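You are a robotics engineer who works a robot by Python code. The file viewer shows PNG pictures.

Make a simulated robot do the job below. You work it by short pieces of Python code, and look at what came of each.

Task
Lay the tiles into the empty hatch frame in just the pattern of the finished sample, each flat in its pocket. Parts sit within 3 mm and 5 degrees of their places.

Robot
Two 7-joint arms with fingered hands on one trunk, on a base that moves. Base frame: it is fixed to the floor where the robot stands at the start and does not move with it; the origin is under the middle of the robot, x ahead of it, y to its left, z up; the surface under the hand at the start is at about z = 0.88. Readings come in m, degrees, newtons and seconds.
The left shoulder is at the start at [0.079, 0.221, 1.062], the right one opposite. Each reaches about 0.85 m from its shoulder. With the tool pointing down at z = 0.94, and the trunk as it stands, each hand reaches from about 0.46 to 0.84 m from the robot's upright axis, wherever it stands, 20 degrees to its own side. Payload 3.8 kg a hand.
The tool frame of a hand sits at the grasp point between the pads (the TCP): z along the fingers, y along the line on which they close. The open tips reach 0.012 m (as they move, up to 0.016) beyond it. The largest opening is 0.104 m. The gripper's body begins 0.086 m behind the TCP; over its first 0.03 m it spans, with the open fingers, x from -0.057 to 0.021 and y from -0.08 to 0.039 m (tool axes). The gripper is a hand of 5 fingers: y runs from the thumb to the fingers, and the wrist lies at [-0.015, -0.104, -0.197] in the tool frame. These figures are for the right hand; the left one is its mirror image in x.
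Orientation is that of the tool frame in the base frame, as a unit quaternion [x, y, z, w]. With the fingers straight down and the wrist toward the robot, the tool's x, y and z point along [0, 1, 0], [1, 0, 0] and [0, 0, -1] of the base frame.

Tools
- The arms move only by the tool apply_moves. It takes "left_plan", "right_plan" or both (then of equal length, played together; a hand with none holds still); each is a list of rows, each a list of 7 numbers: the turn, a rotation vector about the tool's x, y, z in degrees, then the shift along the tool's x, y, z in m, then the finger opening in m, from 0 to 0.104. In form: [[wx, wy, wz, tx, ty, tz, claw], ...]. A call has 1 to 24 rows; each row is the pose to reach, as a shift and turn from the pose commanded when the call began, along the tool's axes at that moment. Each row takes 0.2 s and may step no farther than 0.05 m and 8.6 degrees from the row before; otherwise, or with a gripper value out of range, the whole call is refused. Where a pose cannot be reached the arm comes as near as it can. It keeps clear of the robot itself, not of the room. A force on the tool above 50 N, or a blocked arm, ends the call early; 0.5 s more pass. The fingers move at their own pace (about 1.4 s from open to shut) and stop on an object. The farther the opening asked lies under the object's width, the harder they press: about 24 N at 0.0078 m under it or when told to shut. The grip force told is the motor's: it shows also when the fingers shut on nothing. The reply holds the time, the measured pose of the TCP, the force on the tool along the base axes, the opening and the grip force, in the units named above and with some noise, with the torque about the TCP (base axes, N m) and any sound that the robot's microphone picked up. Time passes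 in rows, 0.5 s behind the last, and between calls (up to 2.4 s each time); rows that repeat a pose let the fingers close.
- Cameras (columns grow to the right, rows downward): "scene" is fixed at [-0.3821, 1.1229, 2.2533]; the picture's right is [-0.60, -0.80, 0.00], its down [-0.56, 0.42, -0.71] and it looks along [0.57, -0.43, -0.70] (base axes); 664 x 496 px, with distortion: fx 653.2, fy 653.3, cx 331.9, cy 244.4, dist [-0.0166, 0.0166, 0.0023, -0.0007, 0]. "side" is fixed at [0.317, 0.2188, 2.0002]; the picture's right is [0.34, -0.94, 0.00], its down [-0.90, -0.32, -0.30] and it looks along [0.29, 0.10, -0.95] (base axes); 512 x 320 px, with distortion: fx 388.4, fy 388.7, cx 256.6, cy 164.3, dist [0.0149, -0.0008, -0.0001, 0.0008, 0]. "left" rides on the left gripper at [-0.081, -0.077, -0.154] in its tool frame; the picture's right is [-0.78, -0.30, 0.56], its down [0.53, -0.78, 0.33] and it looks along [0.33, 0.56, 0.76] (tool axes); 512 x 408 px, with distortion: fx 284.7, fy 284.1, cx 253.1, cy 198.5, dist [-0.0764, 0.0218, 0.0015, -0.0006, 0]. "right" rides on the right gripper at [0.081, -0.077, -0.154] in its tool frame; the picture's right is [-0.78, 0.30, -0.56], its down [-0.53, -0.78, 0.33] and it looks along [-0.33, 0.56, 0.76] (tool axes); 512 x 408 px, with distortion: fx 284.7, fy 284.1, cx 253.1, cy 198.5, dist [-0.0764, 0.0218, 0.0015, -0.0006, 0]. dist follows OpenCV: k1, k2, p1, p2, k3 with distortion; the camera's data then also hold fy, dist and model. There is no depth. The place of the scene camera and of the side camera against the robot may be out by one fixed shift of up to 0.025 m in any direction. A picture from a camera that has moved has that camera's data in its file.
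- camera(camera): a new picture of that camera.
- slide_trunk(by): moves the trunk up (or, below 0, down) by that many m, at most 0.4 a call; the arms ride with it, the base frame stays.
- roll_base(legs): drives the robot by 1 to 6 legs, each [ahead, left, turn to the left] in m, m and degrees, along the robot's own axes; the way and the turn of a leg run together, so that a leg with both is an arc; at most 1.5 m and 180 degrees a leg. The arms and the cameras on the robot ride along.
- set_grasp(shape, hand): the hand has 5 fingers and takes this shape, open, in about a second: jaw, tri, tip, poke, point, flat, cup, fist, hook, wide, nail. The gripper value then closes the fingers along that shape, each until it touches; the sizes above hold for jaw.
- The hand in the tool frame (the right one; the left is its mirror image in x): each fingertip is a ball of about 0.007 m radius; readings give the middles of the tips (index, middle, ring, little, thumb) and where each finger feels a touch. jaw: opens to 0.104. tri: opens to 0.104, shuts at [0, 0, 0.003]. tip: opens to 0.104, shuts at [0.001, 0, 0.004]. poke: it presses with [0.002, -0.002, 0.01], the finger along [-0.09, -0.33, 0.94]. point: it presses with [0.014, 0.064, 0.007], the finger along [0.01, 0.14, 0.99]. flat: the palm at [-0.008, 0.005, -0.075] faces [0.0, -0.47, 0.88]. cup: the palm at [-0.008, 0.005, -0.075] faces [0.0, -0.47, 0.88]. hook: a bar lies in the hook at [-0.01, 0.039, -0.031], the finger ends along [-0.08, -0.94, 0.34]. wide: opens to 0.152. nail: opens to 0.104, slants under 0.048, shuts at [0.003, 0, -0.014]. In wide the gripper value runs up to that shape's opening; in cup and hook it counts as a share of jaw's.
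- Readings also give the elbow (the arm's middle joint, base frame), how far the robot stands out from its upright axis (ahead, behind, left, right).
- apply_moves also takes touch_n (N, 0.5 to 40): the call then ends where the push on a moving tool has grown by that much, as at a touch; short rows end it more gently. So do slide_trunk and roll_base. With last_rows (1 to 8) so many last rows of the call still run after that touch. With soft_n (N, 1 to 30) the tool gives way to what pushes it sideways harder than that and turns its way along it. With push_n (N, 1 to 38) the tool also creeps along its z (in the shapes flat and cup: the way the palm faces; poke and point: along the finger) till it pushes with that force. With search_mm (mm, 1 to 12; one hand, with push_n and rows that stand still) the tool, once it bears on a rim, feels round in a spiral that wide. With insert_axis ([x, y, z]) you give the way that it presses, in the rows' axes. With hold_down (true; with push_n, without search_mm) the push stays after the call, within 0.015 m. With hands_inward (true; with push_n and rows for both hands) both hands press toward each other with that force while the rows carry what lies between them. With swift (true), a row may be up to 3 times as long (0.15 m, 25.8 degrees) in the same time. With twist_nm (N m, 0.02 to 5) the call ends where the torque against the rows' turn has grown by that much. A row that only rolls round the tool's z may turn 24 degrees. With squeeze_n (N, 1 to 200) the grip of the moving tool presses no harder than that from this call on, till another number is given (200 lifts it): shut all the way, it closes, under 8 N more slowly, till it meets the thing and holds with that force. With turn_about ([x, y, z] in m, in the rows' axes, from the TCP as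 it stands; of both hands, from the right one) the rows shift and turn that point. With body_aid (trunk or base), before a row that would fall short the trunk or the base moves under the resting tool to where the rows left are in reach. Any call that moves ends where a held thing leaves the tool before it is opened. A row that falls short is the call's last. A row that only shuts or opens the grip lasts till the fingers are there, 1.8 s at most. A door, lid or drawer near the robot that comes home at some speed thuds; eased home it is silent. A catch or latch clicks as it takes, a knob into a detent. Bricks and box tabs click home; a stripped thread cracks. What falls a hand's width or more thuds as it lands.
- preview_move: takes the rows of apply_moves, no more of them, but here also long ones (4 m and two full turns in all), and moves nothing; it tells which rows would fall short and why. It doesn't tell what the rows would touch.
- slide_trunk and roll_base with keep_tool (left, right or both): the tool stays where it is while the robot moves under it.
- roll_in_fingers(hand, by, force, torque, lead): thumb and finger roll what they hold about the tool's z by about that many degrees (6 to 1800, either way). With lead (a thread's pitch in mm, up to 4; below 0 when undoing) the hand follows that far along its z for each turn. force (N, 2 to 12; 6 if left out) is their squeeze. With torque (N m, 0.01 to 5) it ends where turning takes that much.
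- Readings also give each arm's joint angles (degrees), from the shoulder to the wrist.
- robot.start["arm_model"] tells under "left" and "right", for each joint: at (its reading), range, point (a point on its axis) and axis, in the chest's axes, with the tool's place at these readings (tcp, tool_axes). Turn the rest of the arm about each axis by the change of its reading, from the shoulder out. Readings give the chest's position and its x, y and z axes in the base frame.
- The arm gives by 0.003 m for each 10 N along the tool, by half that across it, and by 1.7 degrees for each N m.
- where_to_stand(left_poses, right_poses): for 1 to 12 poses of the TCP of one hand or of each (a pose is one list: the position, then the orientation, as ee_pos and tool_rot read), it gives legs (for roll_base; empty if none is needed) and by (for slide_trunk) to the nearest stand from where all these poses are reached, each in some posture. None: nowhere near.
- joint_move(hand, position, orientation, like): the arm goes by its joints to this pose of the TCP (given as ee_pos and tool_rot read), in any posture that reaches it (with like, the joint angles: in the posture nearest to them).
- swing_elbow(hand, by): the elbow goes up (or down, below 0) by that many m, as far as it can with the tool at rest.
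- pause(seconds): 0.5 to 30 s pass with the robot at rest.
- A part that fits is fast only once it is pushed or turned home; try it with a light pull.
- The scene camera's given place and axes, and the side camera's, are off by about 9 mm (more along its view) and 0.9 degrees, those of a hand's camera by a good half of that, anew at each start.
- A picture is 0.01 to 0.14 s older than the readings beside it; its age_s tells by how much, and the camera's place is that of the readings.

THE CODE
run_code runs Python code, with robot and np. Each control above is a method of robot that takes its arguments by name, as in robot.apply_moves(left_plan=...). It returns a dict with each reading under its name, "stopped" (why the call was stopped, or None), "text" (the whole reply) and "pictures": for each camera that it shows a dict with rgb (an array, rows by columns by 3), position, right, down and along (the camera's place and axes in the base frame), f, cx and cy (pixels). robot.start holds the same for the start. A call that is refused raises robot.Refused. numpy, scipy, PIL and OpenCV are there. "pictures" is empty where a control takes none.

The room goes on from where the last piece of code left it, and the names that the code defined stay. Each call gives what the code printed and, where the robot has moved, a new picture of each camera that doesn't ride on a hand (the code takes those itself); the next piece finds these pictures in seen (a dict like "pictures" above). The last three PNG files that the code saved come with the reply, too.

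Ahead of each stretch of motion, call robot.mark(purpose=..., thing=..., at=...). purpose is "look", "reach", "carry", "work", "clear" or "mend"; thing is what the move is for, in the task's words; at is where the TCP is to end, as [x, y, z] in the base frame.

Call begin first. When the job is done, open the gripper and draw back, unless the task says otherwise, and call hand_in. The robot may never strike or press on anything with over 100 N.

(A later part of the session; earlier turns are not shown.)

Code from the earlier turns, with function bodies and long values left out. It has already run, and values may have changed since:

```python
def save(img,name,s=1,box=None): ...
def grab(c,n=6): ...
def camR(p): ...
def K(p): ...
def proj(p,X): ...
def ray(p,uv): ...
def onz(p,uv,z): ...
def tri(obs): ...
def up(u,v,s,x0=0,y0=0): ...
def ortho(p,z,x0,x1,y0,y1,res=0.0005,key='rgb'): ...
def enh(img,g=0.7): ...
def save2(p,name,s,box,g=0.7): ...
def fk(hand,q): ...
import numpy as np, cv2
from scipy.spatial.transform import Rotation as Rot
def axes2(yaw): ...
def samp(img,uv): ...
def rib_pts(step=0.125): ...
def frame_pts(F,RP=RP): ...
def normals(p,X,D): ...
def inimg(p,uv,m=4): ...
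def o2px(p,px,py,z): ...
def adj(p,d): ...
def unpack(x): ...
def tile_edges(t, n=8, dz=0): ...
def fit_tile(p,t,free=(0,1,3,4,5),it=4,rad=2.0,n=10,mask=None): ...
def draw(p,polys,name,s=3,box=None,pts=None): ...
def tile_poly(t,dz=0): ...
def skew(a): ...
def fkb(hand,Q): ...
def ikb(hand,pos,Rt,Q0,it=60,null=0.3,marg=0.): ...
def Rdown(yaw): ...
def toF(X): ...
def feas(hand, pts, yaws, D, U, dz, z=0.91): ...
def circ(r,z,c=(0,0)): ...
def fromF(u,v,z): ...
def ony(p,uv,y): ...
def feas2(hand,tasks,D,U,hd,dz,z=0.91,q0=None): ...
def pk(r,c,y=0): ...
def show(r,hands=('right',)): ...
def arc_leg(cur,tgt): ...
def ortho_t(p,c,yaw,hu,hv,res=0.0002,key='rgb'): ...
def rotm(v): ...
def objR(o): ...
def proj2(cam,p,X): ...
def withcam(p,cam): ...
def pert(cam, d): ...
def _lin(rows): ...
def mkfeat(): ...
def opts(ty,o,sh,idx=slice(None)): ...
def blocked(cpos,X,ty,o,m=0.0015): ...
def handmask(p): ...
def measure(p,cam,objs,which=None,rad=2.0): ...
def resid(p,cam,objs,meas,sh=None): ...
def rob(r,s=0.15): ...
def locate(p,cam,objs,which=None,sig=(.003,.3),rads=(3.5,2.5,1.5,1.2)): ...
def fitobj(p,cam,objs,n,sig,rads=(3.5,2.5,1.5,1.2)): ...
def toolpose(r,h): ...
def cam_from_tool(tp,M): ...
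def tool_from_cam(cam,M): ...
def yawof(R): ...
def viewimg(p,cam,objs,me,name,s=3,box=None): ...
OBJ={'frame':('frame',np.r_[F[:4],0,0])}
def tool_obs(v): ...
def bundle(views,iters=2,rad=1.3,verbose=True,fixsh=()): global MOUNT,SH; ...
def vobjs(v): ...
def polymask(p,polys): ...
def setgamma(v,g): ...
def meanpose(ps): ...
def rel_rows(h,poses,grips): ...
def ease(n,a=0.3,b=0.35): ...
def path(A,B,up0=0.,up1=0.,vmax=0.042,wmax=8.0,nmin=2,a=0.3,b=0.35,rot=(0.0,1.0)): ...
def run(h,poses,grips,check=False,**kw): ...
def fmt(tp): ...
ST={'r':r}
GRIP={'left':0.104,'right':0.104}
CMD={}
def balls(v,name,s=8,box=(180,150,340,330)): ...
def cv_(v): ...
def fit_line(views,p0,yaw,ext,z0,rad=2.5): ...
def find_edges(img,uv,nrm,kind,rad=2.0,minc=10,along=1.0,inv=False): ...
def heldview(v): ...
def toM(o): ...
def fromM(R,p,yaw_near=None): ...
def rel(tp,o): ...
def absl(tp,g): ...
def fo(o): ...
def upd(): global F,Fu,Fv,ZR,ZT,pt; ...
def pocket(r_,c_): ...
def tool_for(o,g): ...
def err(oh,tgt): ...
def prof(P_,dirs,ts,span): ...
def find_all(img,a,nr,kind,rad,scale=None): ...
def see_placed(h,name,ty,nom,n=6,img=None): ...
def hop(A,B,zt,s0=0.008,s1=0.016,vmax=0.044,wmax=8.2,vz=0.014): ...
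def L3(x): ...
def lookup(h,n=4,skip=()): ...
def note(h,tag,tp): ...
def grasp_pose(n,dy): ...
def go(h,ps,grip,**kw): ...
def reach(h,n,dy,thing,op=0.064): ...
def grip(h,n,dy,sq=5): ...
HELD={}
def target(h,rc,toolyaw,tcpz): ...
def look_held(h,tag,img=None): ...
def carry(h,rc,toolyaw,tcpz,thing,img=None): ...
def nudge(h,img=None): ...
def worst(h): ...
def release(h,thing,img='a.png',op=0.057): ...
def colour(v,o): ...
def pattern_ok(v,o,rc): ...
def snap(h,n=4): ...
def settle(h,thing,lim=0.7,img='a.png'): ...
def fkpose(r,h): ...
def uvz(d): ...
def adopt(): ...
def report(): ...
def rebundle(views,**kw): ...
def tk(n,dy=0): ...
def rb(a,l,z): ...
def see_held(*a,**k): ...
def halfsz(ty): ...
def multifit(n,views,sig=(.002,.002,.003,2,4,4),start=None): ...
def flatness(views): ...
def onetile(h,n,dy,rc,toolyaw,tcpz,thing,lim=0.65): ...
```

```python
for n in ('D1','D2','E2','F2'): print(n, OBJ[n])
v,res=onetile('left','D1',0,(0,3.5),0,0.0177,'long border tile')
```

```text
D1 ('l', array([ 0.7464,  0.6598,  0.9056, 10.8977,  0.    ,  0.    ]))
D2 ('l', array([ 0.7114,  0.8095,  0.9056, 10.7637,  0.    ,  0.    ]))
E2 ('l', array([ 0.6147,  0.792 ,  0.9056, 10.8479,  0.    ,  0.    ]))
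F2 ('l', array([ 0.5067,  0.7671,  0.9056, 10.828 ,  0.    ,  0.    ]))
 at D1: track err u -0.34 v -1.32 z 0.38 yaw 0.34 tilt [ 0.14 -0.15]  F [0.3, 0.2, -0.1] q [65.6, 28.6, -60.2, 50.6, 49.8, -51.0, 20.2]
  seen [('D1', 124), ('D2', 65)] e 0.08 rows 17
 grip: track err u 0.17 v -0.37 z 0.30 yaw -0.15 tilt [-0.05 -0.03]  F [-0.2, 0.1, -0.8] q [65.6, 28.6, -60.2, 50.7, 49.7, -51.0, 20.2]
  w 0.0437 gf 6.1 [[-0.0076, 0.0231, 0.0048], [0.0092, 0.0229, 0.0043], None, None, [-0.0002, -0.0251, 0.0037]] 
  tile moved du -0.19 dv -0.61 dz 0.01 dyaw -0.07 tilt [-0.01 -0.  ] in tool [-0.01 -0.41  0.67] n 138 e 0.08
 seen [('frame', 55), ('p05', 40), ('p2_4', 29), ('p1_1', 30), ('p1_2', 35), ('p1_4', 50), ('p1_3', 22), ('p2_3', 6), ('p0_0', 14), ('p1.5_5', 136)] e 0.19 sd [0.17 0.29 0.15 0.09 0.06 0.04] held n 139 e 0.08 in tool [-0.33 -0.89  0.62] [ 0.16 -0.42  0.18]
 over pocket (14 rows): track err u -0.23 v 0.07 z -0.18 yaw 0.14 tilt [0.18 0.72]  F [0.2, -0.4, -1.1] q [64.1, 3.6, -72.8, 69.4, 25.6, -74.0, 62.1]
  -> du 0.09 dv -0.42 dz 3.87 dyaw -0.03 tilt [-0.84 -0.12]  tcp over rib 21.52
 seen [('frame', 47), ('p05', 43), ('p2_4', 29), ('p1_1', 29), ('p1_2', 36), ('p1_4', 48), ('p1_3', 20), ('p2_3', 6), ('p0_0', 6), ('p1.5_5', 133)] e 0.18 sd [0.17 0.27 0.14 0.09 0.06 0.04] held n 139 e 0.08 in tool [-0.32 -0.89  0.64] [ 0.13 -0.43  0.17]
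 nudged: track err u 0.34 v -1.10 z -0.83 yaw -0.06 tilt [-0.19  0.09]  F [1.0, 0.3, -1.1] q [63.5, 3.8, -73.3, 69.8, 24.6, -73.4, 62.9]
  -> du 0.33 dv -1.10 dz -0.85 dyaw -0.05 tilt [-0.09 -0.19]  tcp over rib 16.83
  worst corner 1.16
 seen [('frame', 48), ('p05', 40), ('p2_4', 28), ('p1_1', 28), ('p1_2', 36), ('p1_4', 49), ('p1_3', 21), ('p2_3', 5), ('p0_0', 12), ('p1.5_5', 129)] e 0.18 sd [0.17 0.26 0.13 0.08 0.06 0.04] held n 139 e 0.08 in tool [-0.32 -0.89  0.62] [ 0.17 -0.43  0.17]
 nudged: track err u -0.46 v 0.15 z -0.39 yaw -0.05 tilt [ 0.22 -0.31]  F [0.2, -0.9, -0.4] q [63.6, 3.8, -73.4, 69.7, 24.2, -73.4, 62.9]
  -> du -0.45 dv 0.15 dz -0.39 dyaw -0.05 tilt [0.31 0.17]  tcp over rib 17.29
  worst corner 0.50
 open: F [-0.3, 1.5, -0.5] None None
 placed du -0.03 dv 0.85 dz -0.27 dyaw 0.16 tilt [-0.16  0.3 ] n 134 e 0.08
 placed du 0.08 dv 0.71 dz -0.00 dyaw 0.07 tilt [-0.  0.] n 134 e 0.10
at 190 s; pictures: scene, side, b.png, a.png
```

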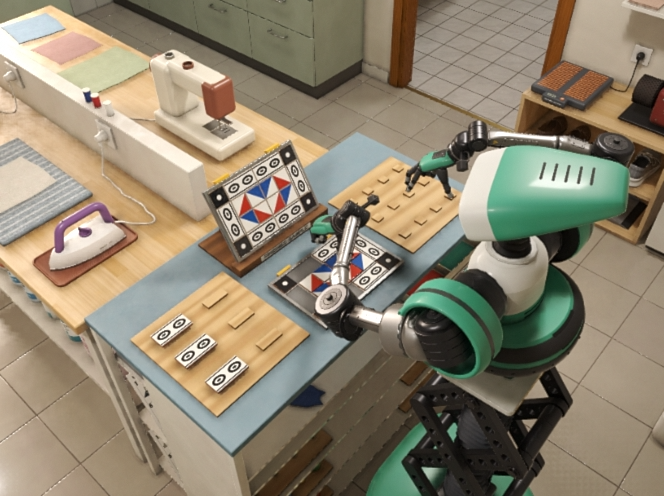

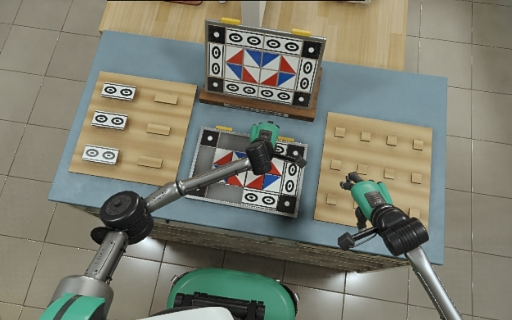

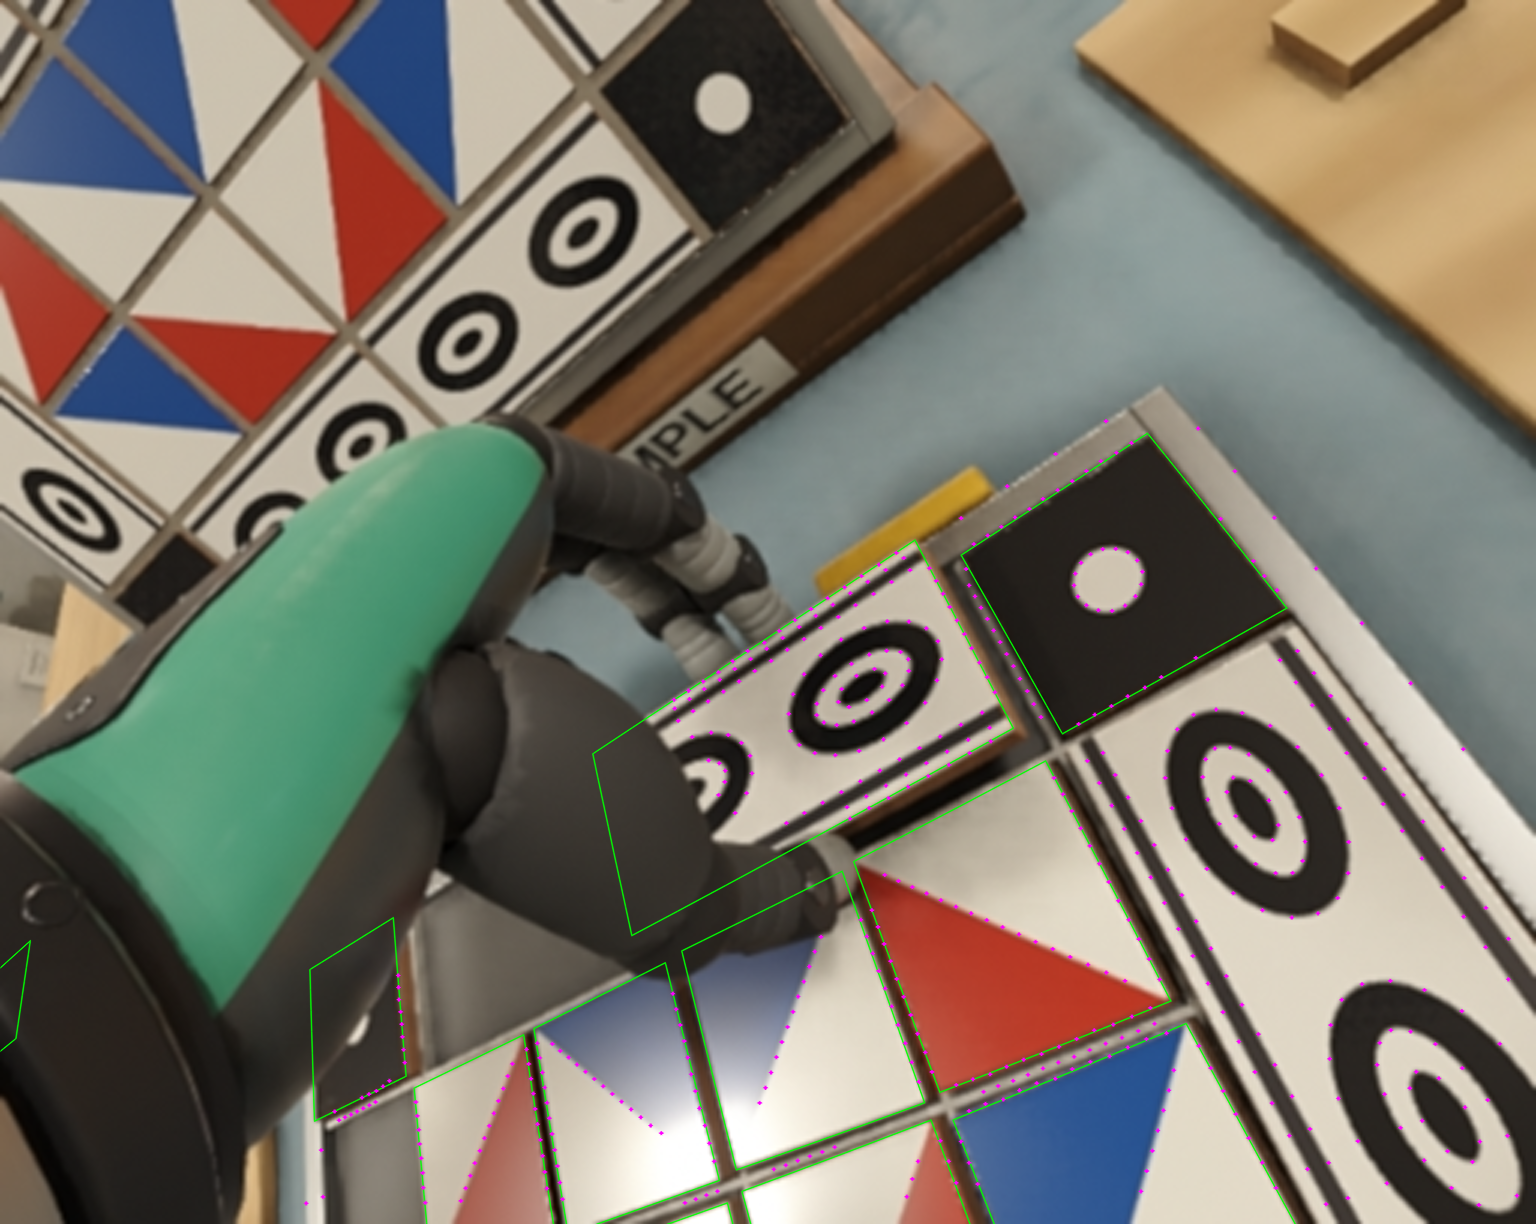

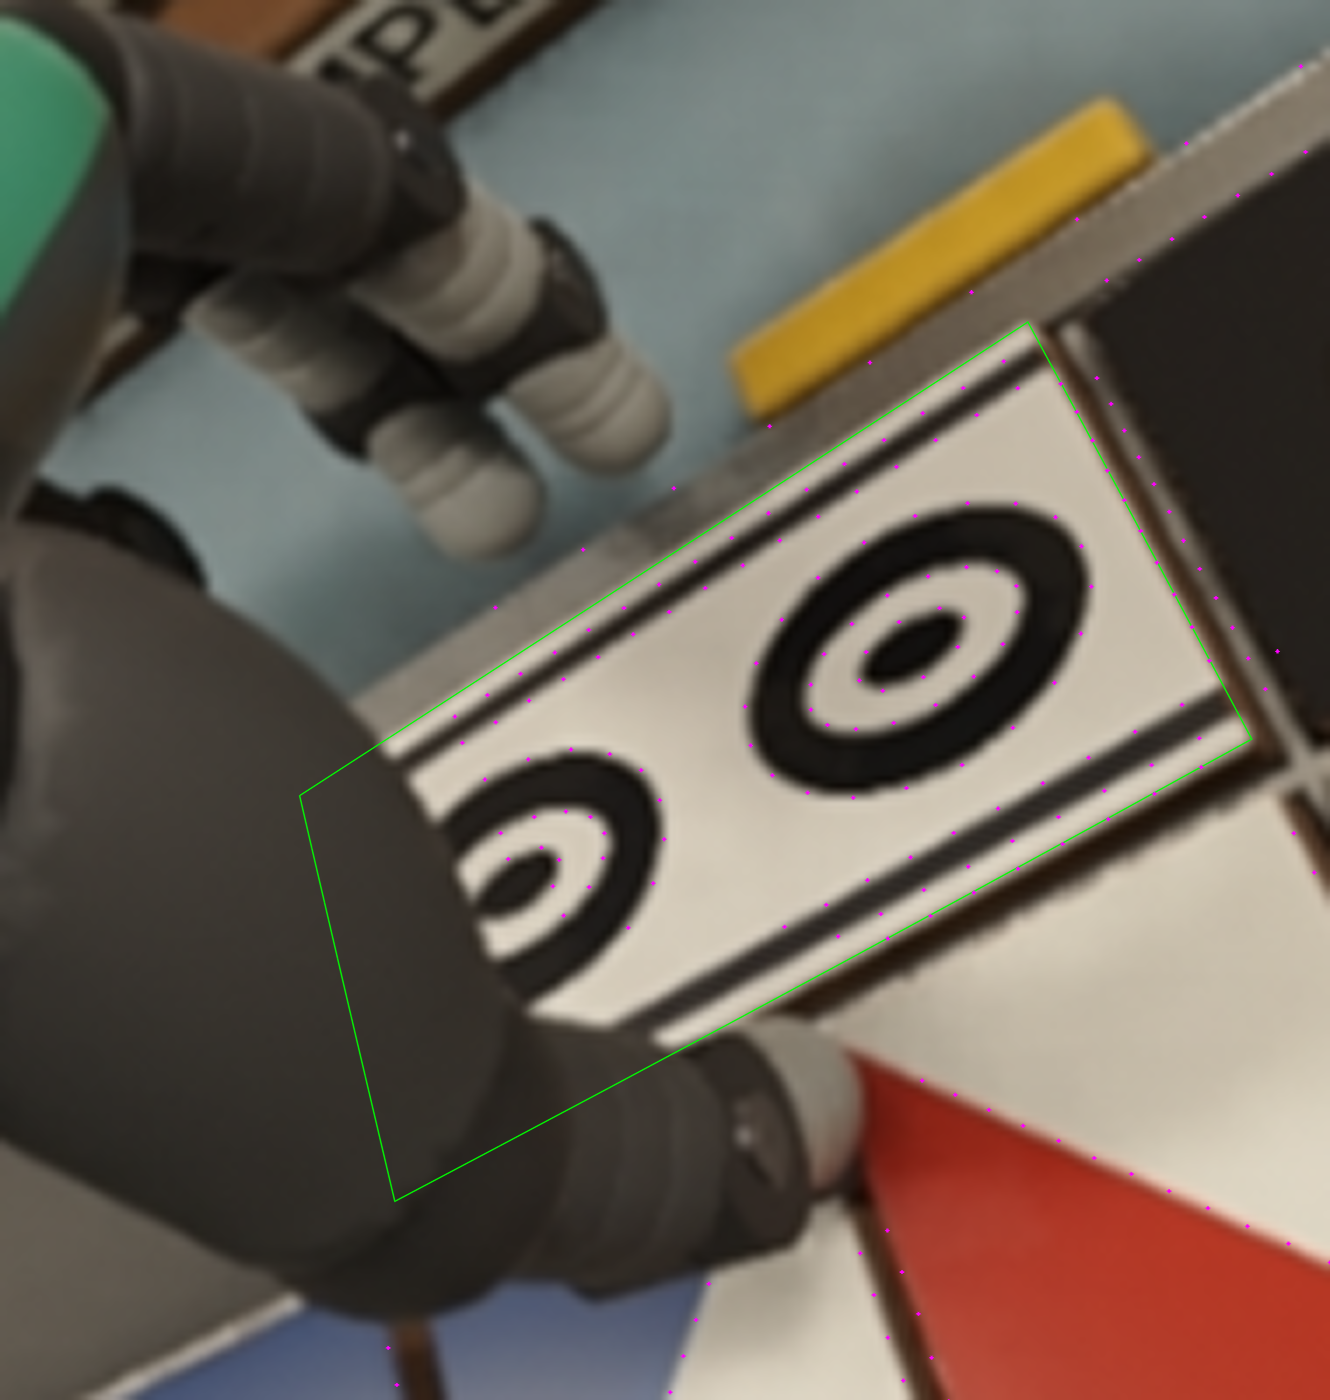

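```python
v,res=onetile('left','D2',0,(0,1.5),0,0.0179,'long border tile')
```

```text
at D2: track err u 0.83 v 1.20 z 0.26 yaw -0.09 tilt [-0.05 -0.38]  F [0.4, -0.1, 0.0] q [70.0, 29.6, -51.4, 24.6, 67.5, -46.2, -15.5]
  seen [('D2', 119), ('E2', 61)] e 0.12 rows 17
 grip: track err u -0.05 v 0.06 z -0.13 yaw 0.03 tilt [-0.11  0.1 ]  F [0.2, 0.0, 0.9] q [70.0, 29.5, -51.4, 24.4, 67.5, -46.1, -15.6]
  w 0.0438 gf 5.7 [[-0.0088, 0.0181, 0.0048], None, None, None, [0.0, -0.0302, 0.0029]] 
  tile moved du 0.20 dv -1.63 dz -0.02 dyaw 2.11 tilt [-0.03 -0.02] in tool [ 0.63 -4.38  0.13] n 66 e 0.48
 seen [('frame', 47), ('p05', 17), ('p1_1', 21), ('p1_2', 38), ('p1_4', 19), ('p1_3', 40), ('p2_3', 12), ('p2_2', 15), ('p0_0', 16), ('p0_3.5', 188)] e 0.16 sd [0.23 0.23 0.12 0.07 0.08 0.03] held n 128 e 0.08 in tool [ 1.32 -4.94  0.12] [ 0.21 -2.33  2.09]
 over pocket (15 rows): track err u 0.12 v -1.06 z -0.67 yaw -0.21 tilt [0.06 0.13]  F [0.2, 0.1, -2.1] q [60.6, 21.3, -68.9, 83.3, 29.9, -70.4, 54.6]
  -> du -0.60 dv -1.58 dz 3.34 dyaw -2.32 tilt [-0.36 -2.24]  tcp over rib 21.25
 seen [('frame', 43), ('p05', 11), ('p1_1', 18), ('p1_2', 37), ('p1_4', 18), ('p1_3', 40), ('p2_3', 9), ('p2_2', 8), ('p0_0', 16), ('p0_3.5', 183)] e 0.18 sd [0.22 0.24 0.12 0.07 0.08 0.03] held n 128 e 0.08 in tool [ 1.38 -5.02  0.04] [ 0.25 -2.37  2.3 ]
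 nudged: track err u 0.32 v 0.80 z -0.50 yaw 0.08 tilt [ 0.02 -0.16]  F [0.7, 0.1, -1.0] q [61.0, 19.3, -70.0, 81.6, 26.9, -72.6, 57.0]
  -> du 0.27 dv 0.71 dz -0.44 dyaw -0.12 tilt [ 0.12 -0.04]  tcp over rib 17.38
  worst corner 0.84
 seen [('frame', 43), ('p05', 11), ('p1_1', 20), ('p1_2', 37), ('p1_4', 18), ('p1_3', 40), ('p2_3', 10), ('p2_2', 10), ('p0_0', 15), ('p0_3.5', 183)] e 0.17 sd [0.23 0.23 0.12 0.07 0.08 0.03] held n 128 e 0.08 in tool [ 1.21 -4.92  0.14] [ 0.16 -2.38  1.88]
 nudged: track err u -0.09 v -0.18 z 0.18 yaw -0.15 tilt [-0.11 -0.12]  F [-0.6, 0.3, -1.0] q [60.9, 19.5, -69.9, 82.0, 26.9, -72.8, 57.0]
  -> du 0.07 dv -0.08 dz 0.06 dyaw 0.26 tilt [ 0.19 -0.15]  tcp over rib 17.99
  worst corner 0.28
 open: F [0.1, -0.2, -0.1] None None
 placed du 0.56 dv -0.21 dz -0.36 dyaw 0.68 tilt [0.07 0.13] n 126 e 0.08
 placed du 0.70 dv -0.38 dz -0.00 dyaw 0.65 tilt [-0.  0.] n 126 e 0.09
at 202 s; pictures: scene, side, b.png, a.png
```

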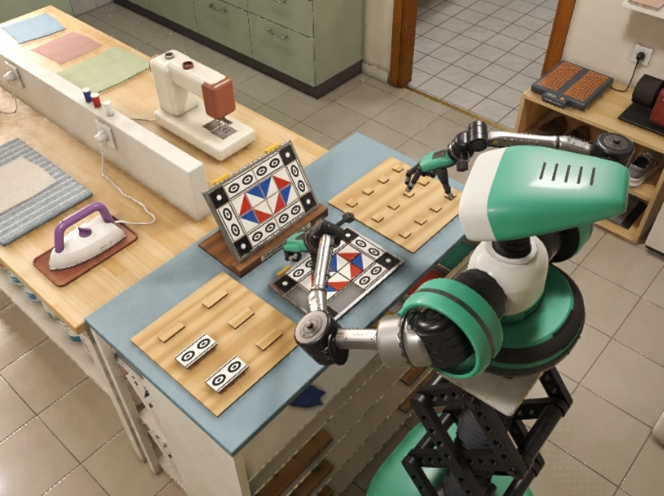

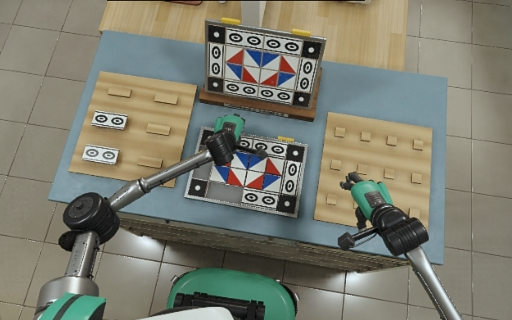

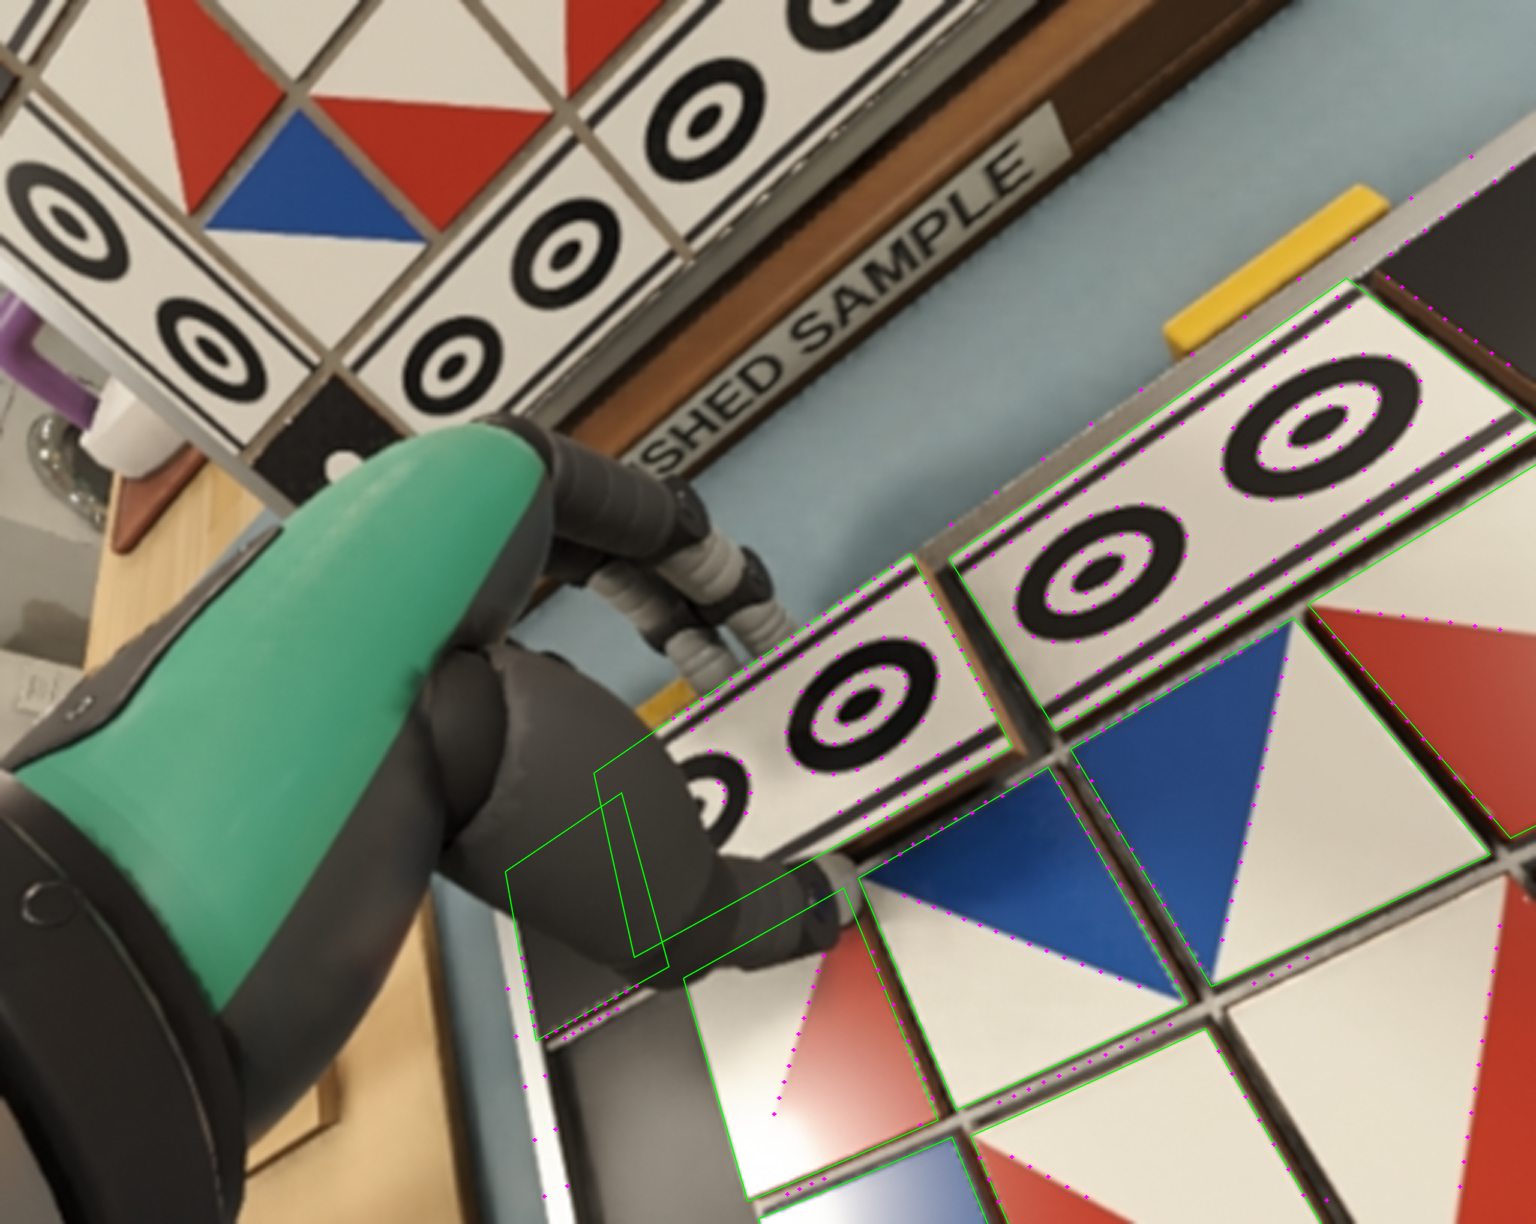

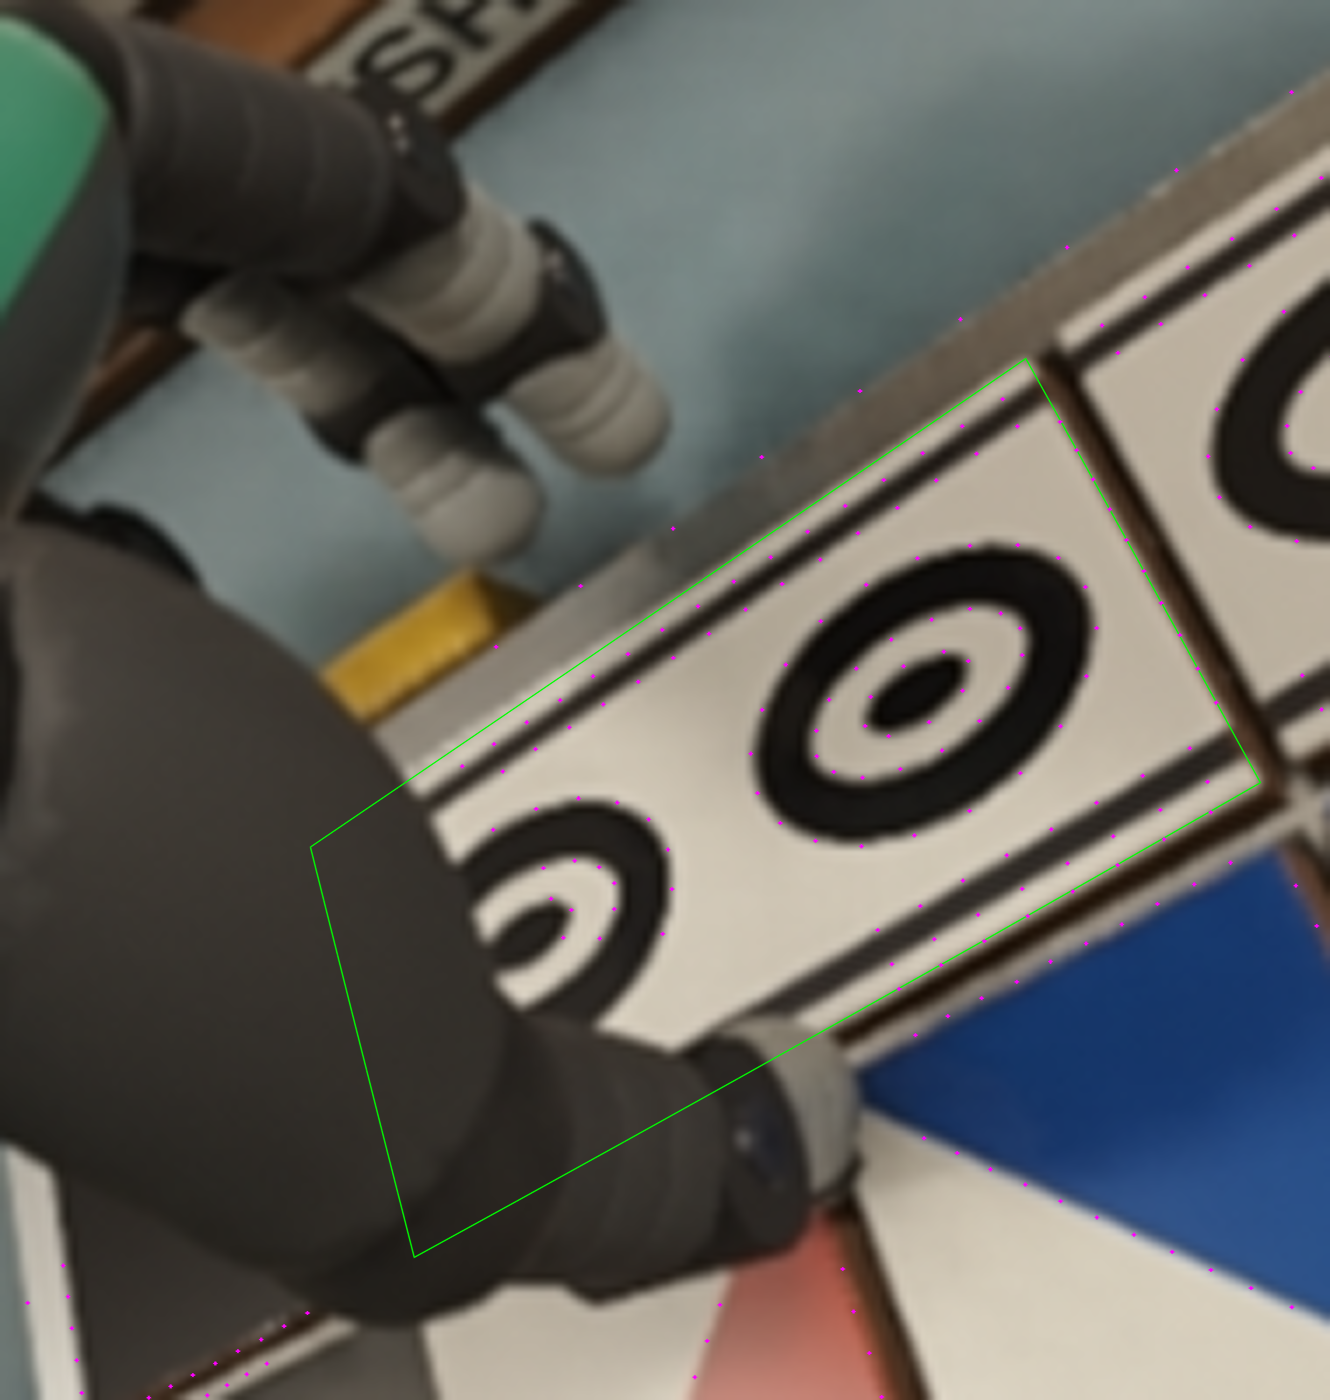

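```python
v,res=onetile('left','E2',0,(1.5,0),-90,0.0181,'long border tile')
```

```text
at E2: track err u -0.42 v -1.28 z 0.64 yaw 0.05 tilt [0.13 0.11]  F [0.1, -0.3, 0.9] q [53.5, 59.3, -56.7, 74.6, 64.4, -47.1, 12.7]
  seen [('E2', 126), ('F2', 44)] e 0.10 rows 15
 grip: track err u 0.19 v -0.00 z -1.31 yaw -0.00 tilt [0.16 0.23]  F [-0.7, 0.3, 0.0] q [53.6, 59.0, -56.7, 74.3, 64.3, -47.0, 12.7]
  w 0.0444 gf 6.1 [[-0.0091, 0.0206, 0.0043], None, None, None, [0.0, -0.0281, 0.0032]] 
  tile moved du 0.63 dv -1.77 dz -0.00 dyaw 2.80 tilt [-0.01 -0.  ] in tool [-0.39 -3.28 -1.3 ] n 74 e 0.53
 seen [('frame', 99), ('p05', 52), ('p3_5', 40), ('p2_4', 62), ('p1_2', 18), ('p1_4', 40), ('p1_3', 45), ('p2_3', 51), ('p2_2', 51), ('p2_1', 25), ('p3_0', 31), ('p0_0', 14), ('p3_3.5', 134), ('p1.5_5', 90), ('p0_3.5', 22)] e 0.18 sd [0.15 0.14 0.15 0.03 0.03 0.02] held n 134 e 0.11 in tool [ 0.38 -2.64 -0.22] [-0.01 -1.77  3.07]
 over pocket (17 rows): track err u -0.20 v 0.71 z 2.17 yaw 0.41 tilt [-0.31 -0.02]  F [-0.3, 0.1, -0.4] q [59.4, 35.8, -60.9, 78.3, 95.2, -73.7, -64.4]
  -> du 0.47 dv 1.44 dz 5.07 dyaw -2.66 tilt [ 0.27 -1.8 ]  tcp over rib 24.26
 seen [('frame', 87), ('p05', 52), ('p3_5', 35), ('p2_4', 63), ('p1_2', 23), ('p1_4', 40), ('p1_3', 50), ('p2_3', 51), ('p2_2', 52), ('p2_1', 32), ('p3_0', 29), ('p0_0', 14), ('p3_3.5', 143), ('p1.5_5', 90), ('p0_3.5', 34)] e 0.16 sd [0.13 0.13 0.14 0.03 0.03 0.02] held n 136 e 0.11 in tool [-0.36 -2.96 -0.18] [ 0.11 -2.55  1.36]
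 nudged: track err u -0.99 v 0.77 z 0.58 yaw -0.17 tilt [ 0.17 -0.2 ]  F [0.0, -0.1, -0.5] q [58.8, 38.0, -62.3, 81.6, 93.9, -69.5, -61.9]
  -> du -1.30 dv 0.04 dz 0.52 dyaw 1.54 tilt [-0.24 -0.54]  tcp over rib 19.74
  worst corner 2.68
tile moved in the hand or bad fit 0.7992629338648756 1.8775064701023343
at 212 s; pictures: scene, side, b.png
```

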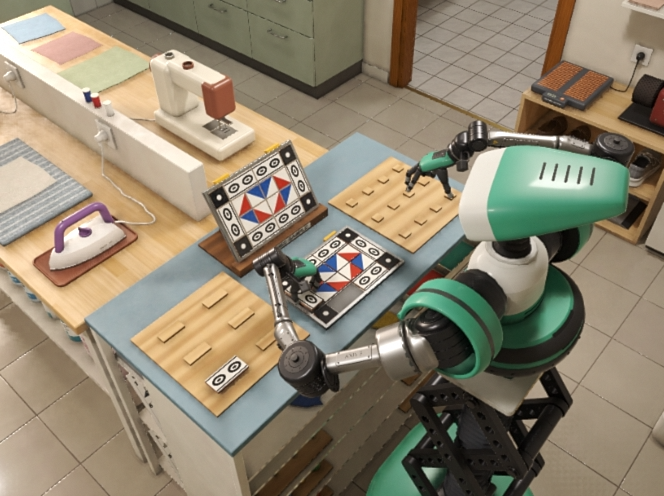

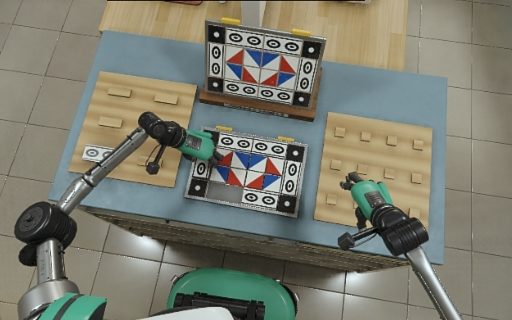

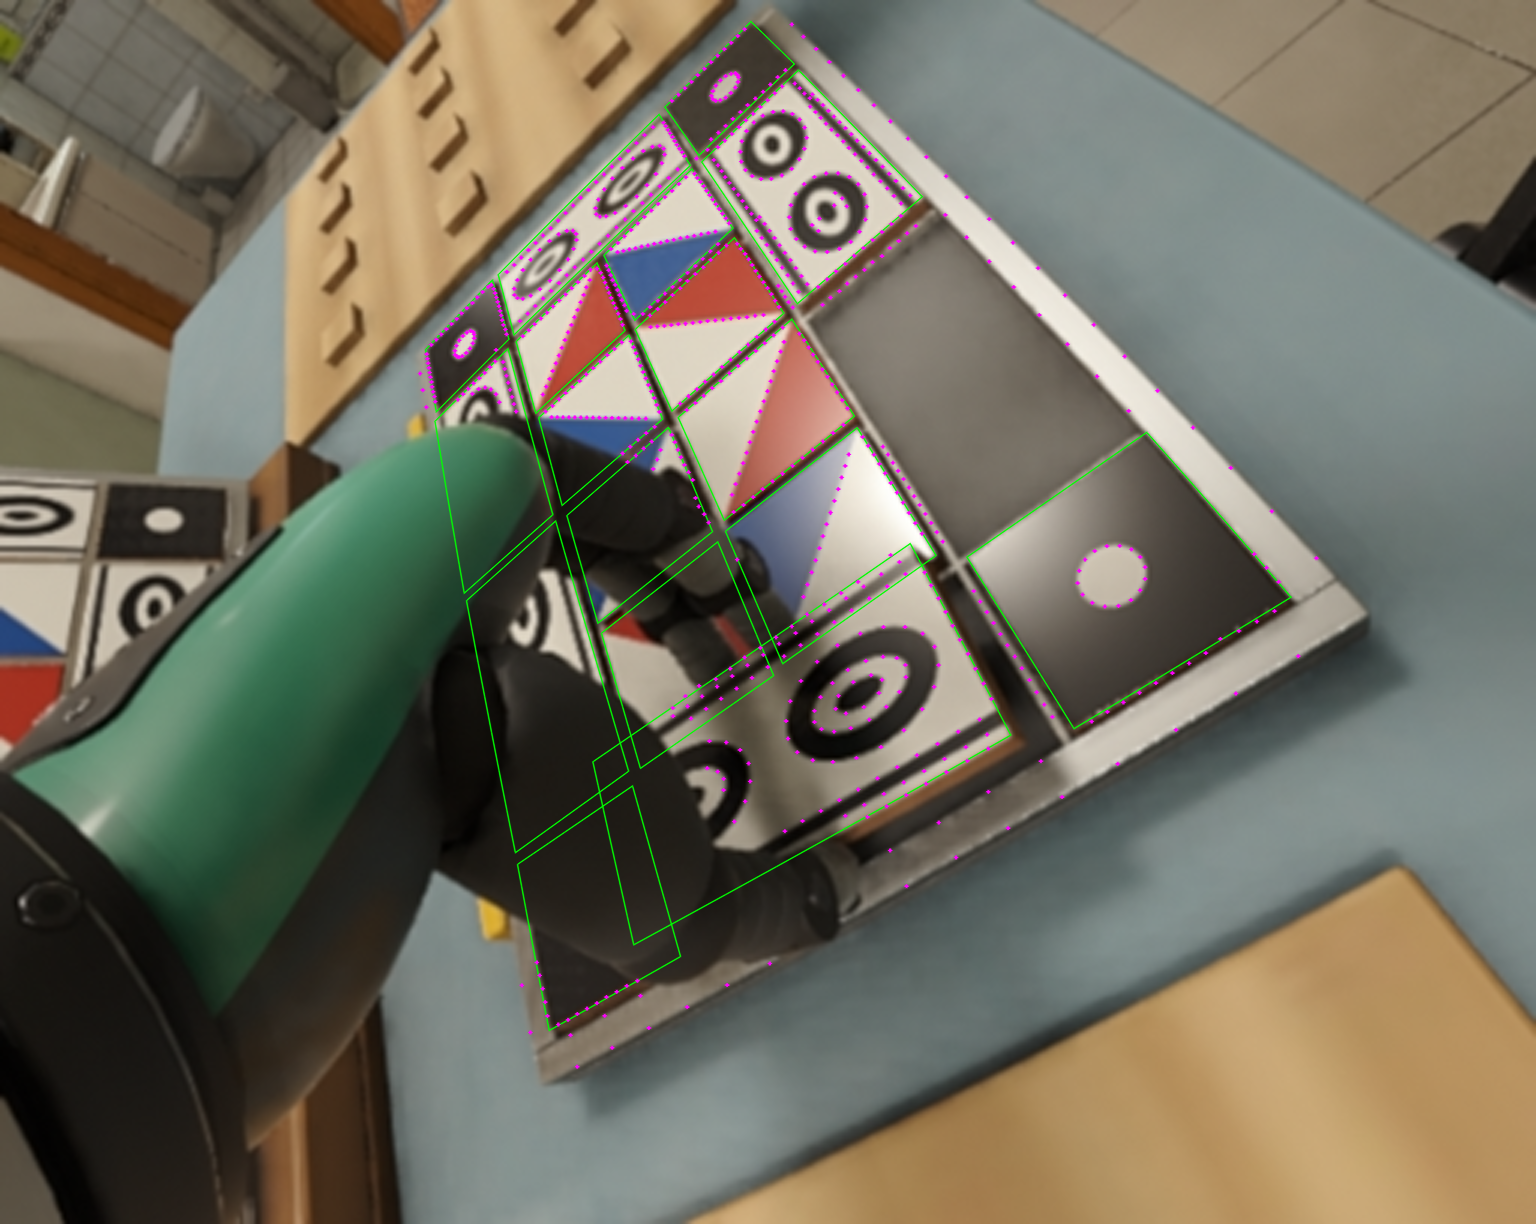

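```python
r=ST['r']; print(r['left_touch'], r['left_fingertips'], r['left_grip_width'], r['left_grip_force'])
v,res=settle('left','long border tile',0.65)
r=ST['r']; print(r['left_touch'])
```

```text
[[-0.0093, 0.0205, 0.0041], [0.0096, 0.0207, 0.0038], None, None, [-0.0015, -0.0282, 0.0031]] [[-0.0086, 0.0262, 0.0038], [0.009, 0.026, 0.0036], [0.025, -0.0056, -0.0656], [0.0371, -0.005, -0.0703], [-0.0023, -0.033, 0.0029]] 0.0425 6.1
 seen [('frame', 89), ('p05', 53), ('p3_5', 38), ('p2_4', 63), ('p1_2', 19), ('p1_4', 40), ('p1_3', 46), ('p2_3', 51), ('p2_2', 52), ('p2_1', 27), ('p3_0', 27), ('p0_0', 15), ('p3_3.5', 140), ('p1.5_5', 90), ('p0_3.5', 26)] e 0.17 sd [0.13 0.13 0.14 0.03 0.03 0.02] held n 134 e 0.13 in tool [ 0.06 -2.87 -0.21] [-0.12 -1.4   2.57]
 nudged: track err u 0.90 v -0.10 z -0.13 yaw -0.14 tilt [-0.21  0.25]  F [-0.8, 0.8, -0.5] q [58.7, 37.5, -62.1, 81.0, 94.5, -70.1, -63.9]
  -> du 1.00 dv 0.31 dz -0.08 dyaw -1.35 tilt [0.39 0.86]  tcp over rib 19.11
  worst corner 2.24
tile moved in the hand or bad fit 0.4215873641790577 1.6809327352976822
[[-0.0092, 0.0212, 0.0043], [0.0082, 0.021, 0.0041], None, None, [-0.0006, -0.0282, 0.0034]]
at 213 s; pictures: scene, side
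```

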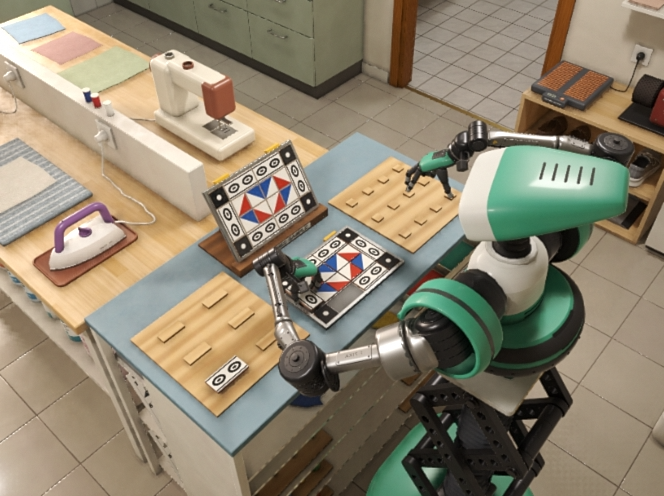

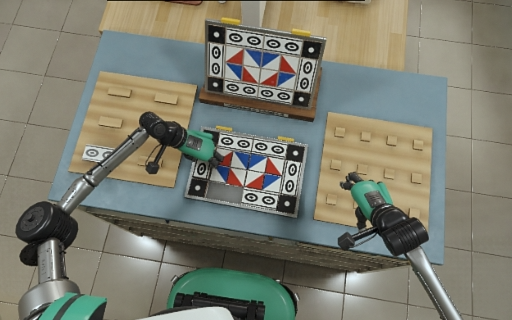

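```python
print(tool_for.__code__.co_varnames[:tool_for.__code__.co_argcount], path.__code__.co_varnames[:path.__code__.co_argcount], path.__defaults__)
from scipy.spatial.transform import Slerp
def nudge2(h,gp=0.75,gy=0.75,fr=(0.3,0.7,0.92,1.0)):
    H=HELD[h]; R0,p0=CMD[h]; R1,p1=tool_for(H['tgt'],H['g'])
    rv=Rot.from_matrix(R1@R0.T).as_rotvec()
    c0=p0+R0@H['g'][1]; c1=p1+R1@H['g'][1]
    print('  full correction mm',np.round((c1-c0)*1e3,2),'deg',np.round(np.degrees(rv),2))
    rv=rv*np.array([0.5,0.5,gy]); ps=[]
    for f in fr:
        R=Rot.from_rotvec(rv*f).as_matrix()@R0; c=c0+(c1-c0)*f*gp
        ps.append((R,c-R@H['g'][1]))
    return ps
ps=nudge2('left'); print(CMD['left'][1], ps[-1][1], type(CMD['left']), GRIP)
print(path(CMD['left'],tool_for(HELD['left']['tgt'],HELD['left']['g']),nmin=2)[0])
```

```text
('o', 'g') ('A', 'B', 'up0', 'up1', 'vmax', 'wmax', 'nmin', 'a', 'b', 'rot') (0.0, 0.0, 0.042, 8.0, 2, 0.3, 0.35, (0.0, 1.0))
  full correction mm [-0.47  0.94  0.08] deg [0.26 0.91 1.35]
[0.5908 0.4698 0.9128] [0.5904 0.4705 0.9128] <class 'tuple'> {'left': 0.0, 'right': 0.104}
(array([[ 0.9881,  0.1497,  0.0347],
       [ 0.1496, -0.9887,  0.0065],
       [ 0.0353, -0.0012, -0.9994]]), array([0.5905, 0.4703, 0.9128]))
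at 213 s; pictures: none, as the robot has not moved
```

```python
def soft(h,gp=0.75,gy=0.75):
    run(h,nudge2(h,gp,gy),0.0); v=look_held(h,'nudged'); w=worst(h); print('  worst corner %.2f'%w); return w
w=soft('left',0.75,0.7)
if w<0.75: v,res=release('left','long border tile')
```

```text
full correction mm [-0.47  0.94  0.08] deg [0.26 0.91 1.35]
 seen [('frame', 87), ('p05', 52), ('p3_5', 36), ('p2_4', 63), ('p1_2', 21), ('p1_4', 40), ('p1_3', 48), ('p2_3', 51), ('p2_2', 52), ('p2_1', 29), ('p3_0', 28), ('p0_0', 14), ('p3_3.5', 144), ('p1.5_5', 90), ('p0_3.5', 30)] e 0.17 sd [0.13 0.13 0.14 0.03 0.03 0.02] held n 133 e 0.13 in tool [ 0.06 -2.86 -0.21] [-0.12 -1.36  2.56]
 nudged: track err u -0.36 v 0.32 z -0.48 yaw -0.14 tilt [-0.12 -0.48]  F [-1.1, -0.3, -1.6] q [58.5, 37.8, -62.0, 81.3, 94.2, -69.6, -63.2]
  -> du -0.10 dv 0.41 dz -0.51 dyaw -0.54 tilt [0.4  0.92]  tcp over rib 18.69
  worst corner 0.79
at 214 s; pictures: scene, side
```

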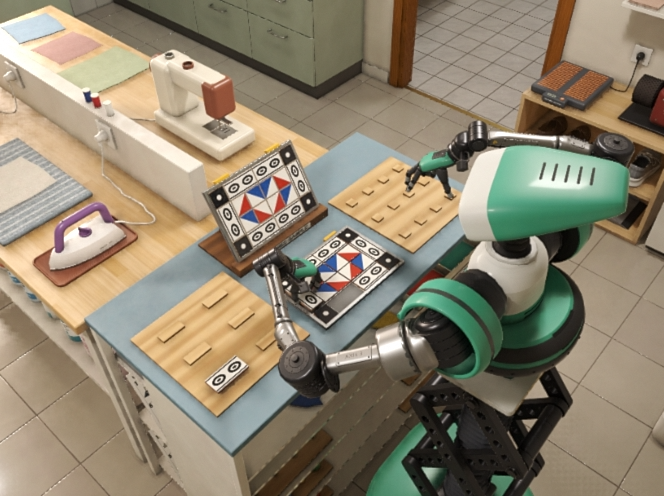

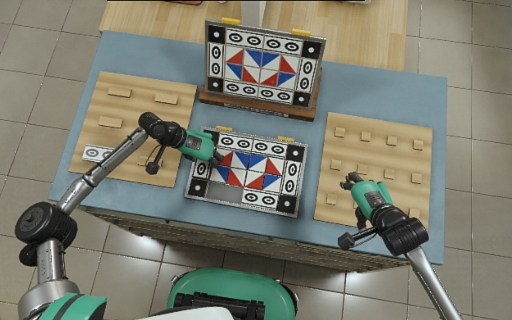

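```python
v,res=release('left','long border tile')
```

```text
open: F [0.0, 0.9, -0.8] None None
 placed du 0.64 dv 0.60 dz -0.05 dyaw -0.30 tilt [ 0.29 -0.03] n 134 e 0.10
 placed du 0.62 dv 0.58 dz 0.00 dyaw -0.31 tilt [ 0. -0.] n 135 e 0.12
at 215 s; pictures: scene, side, a.png
```

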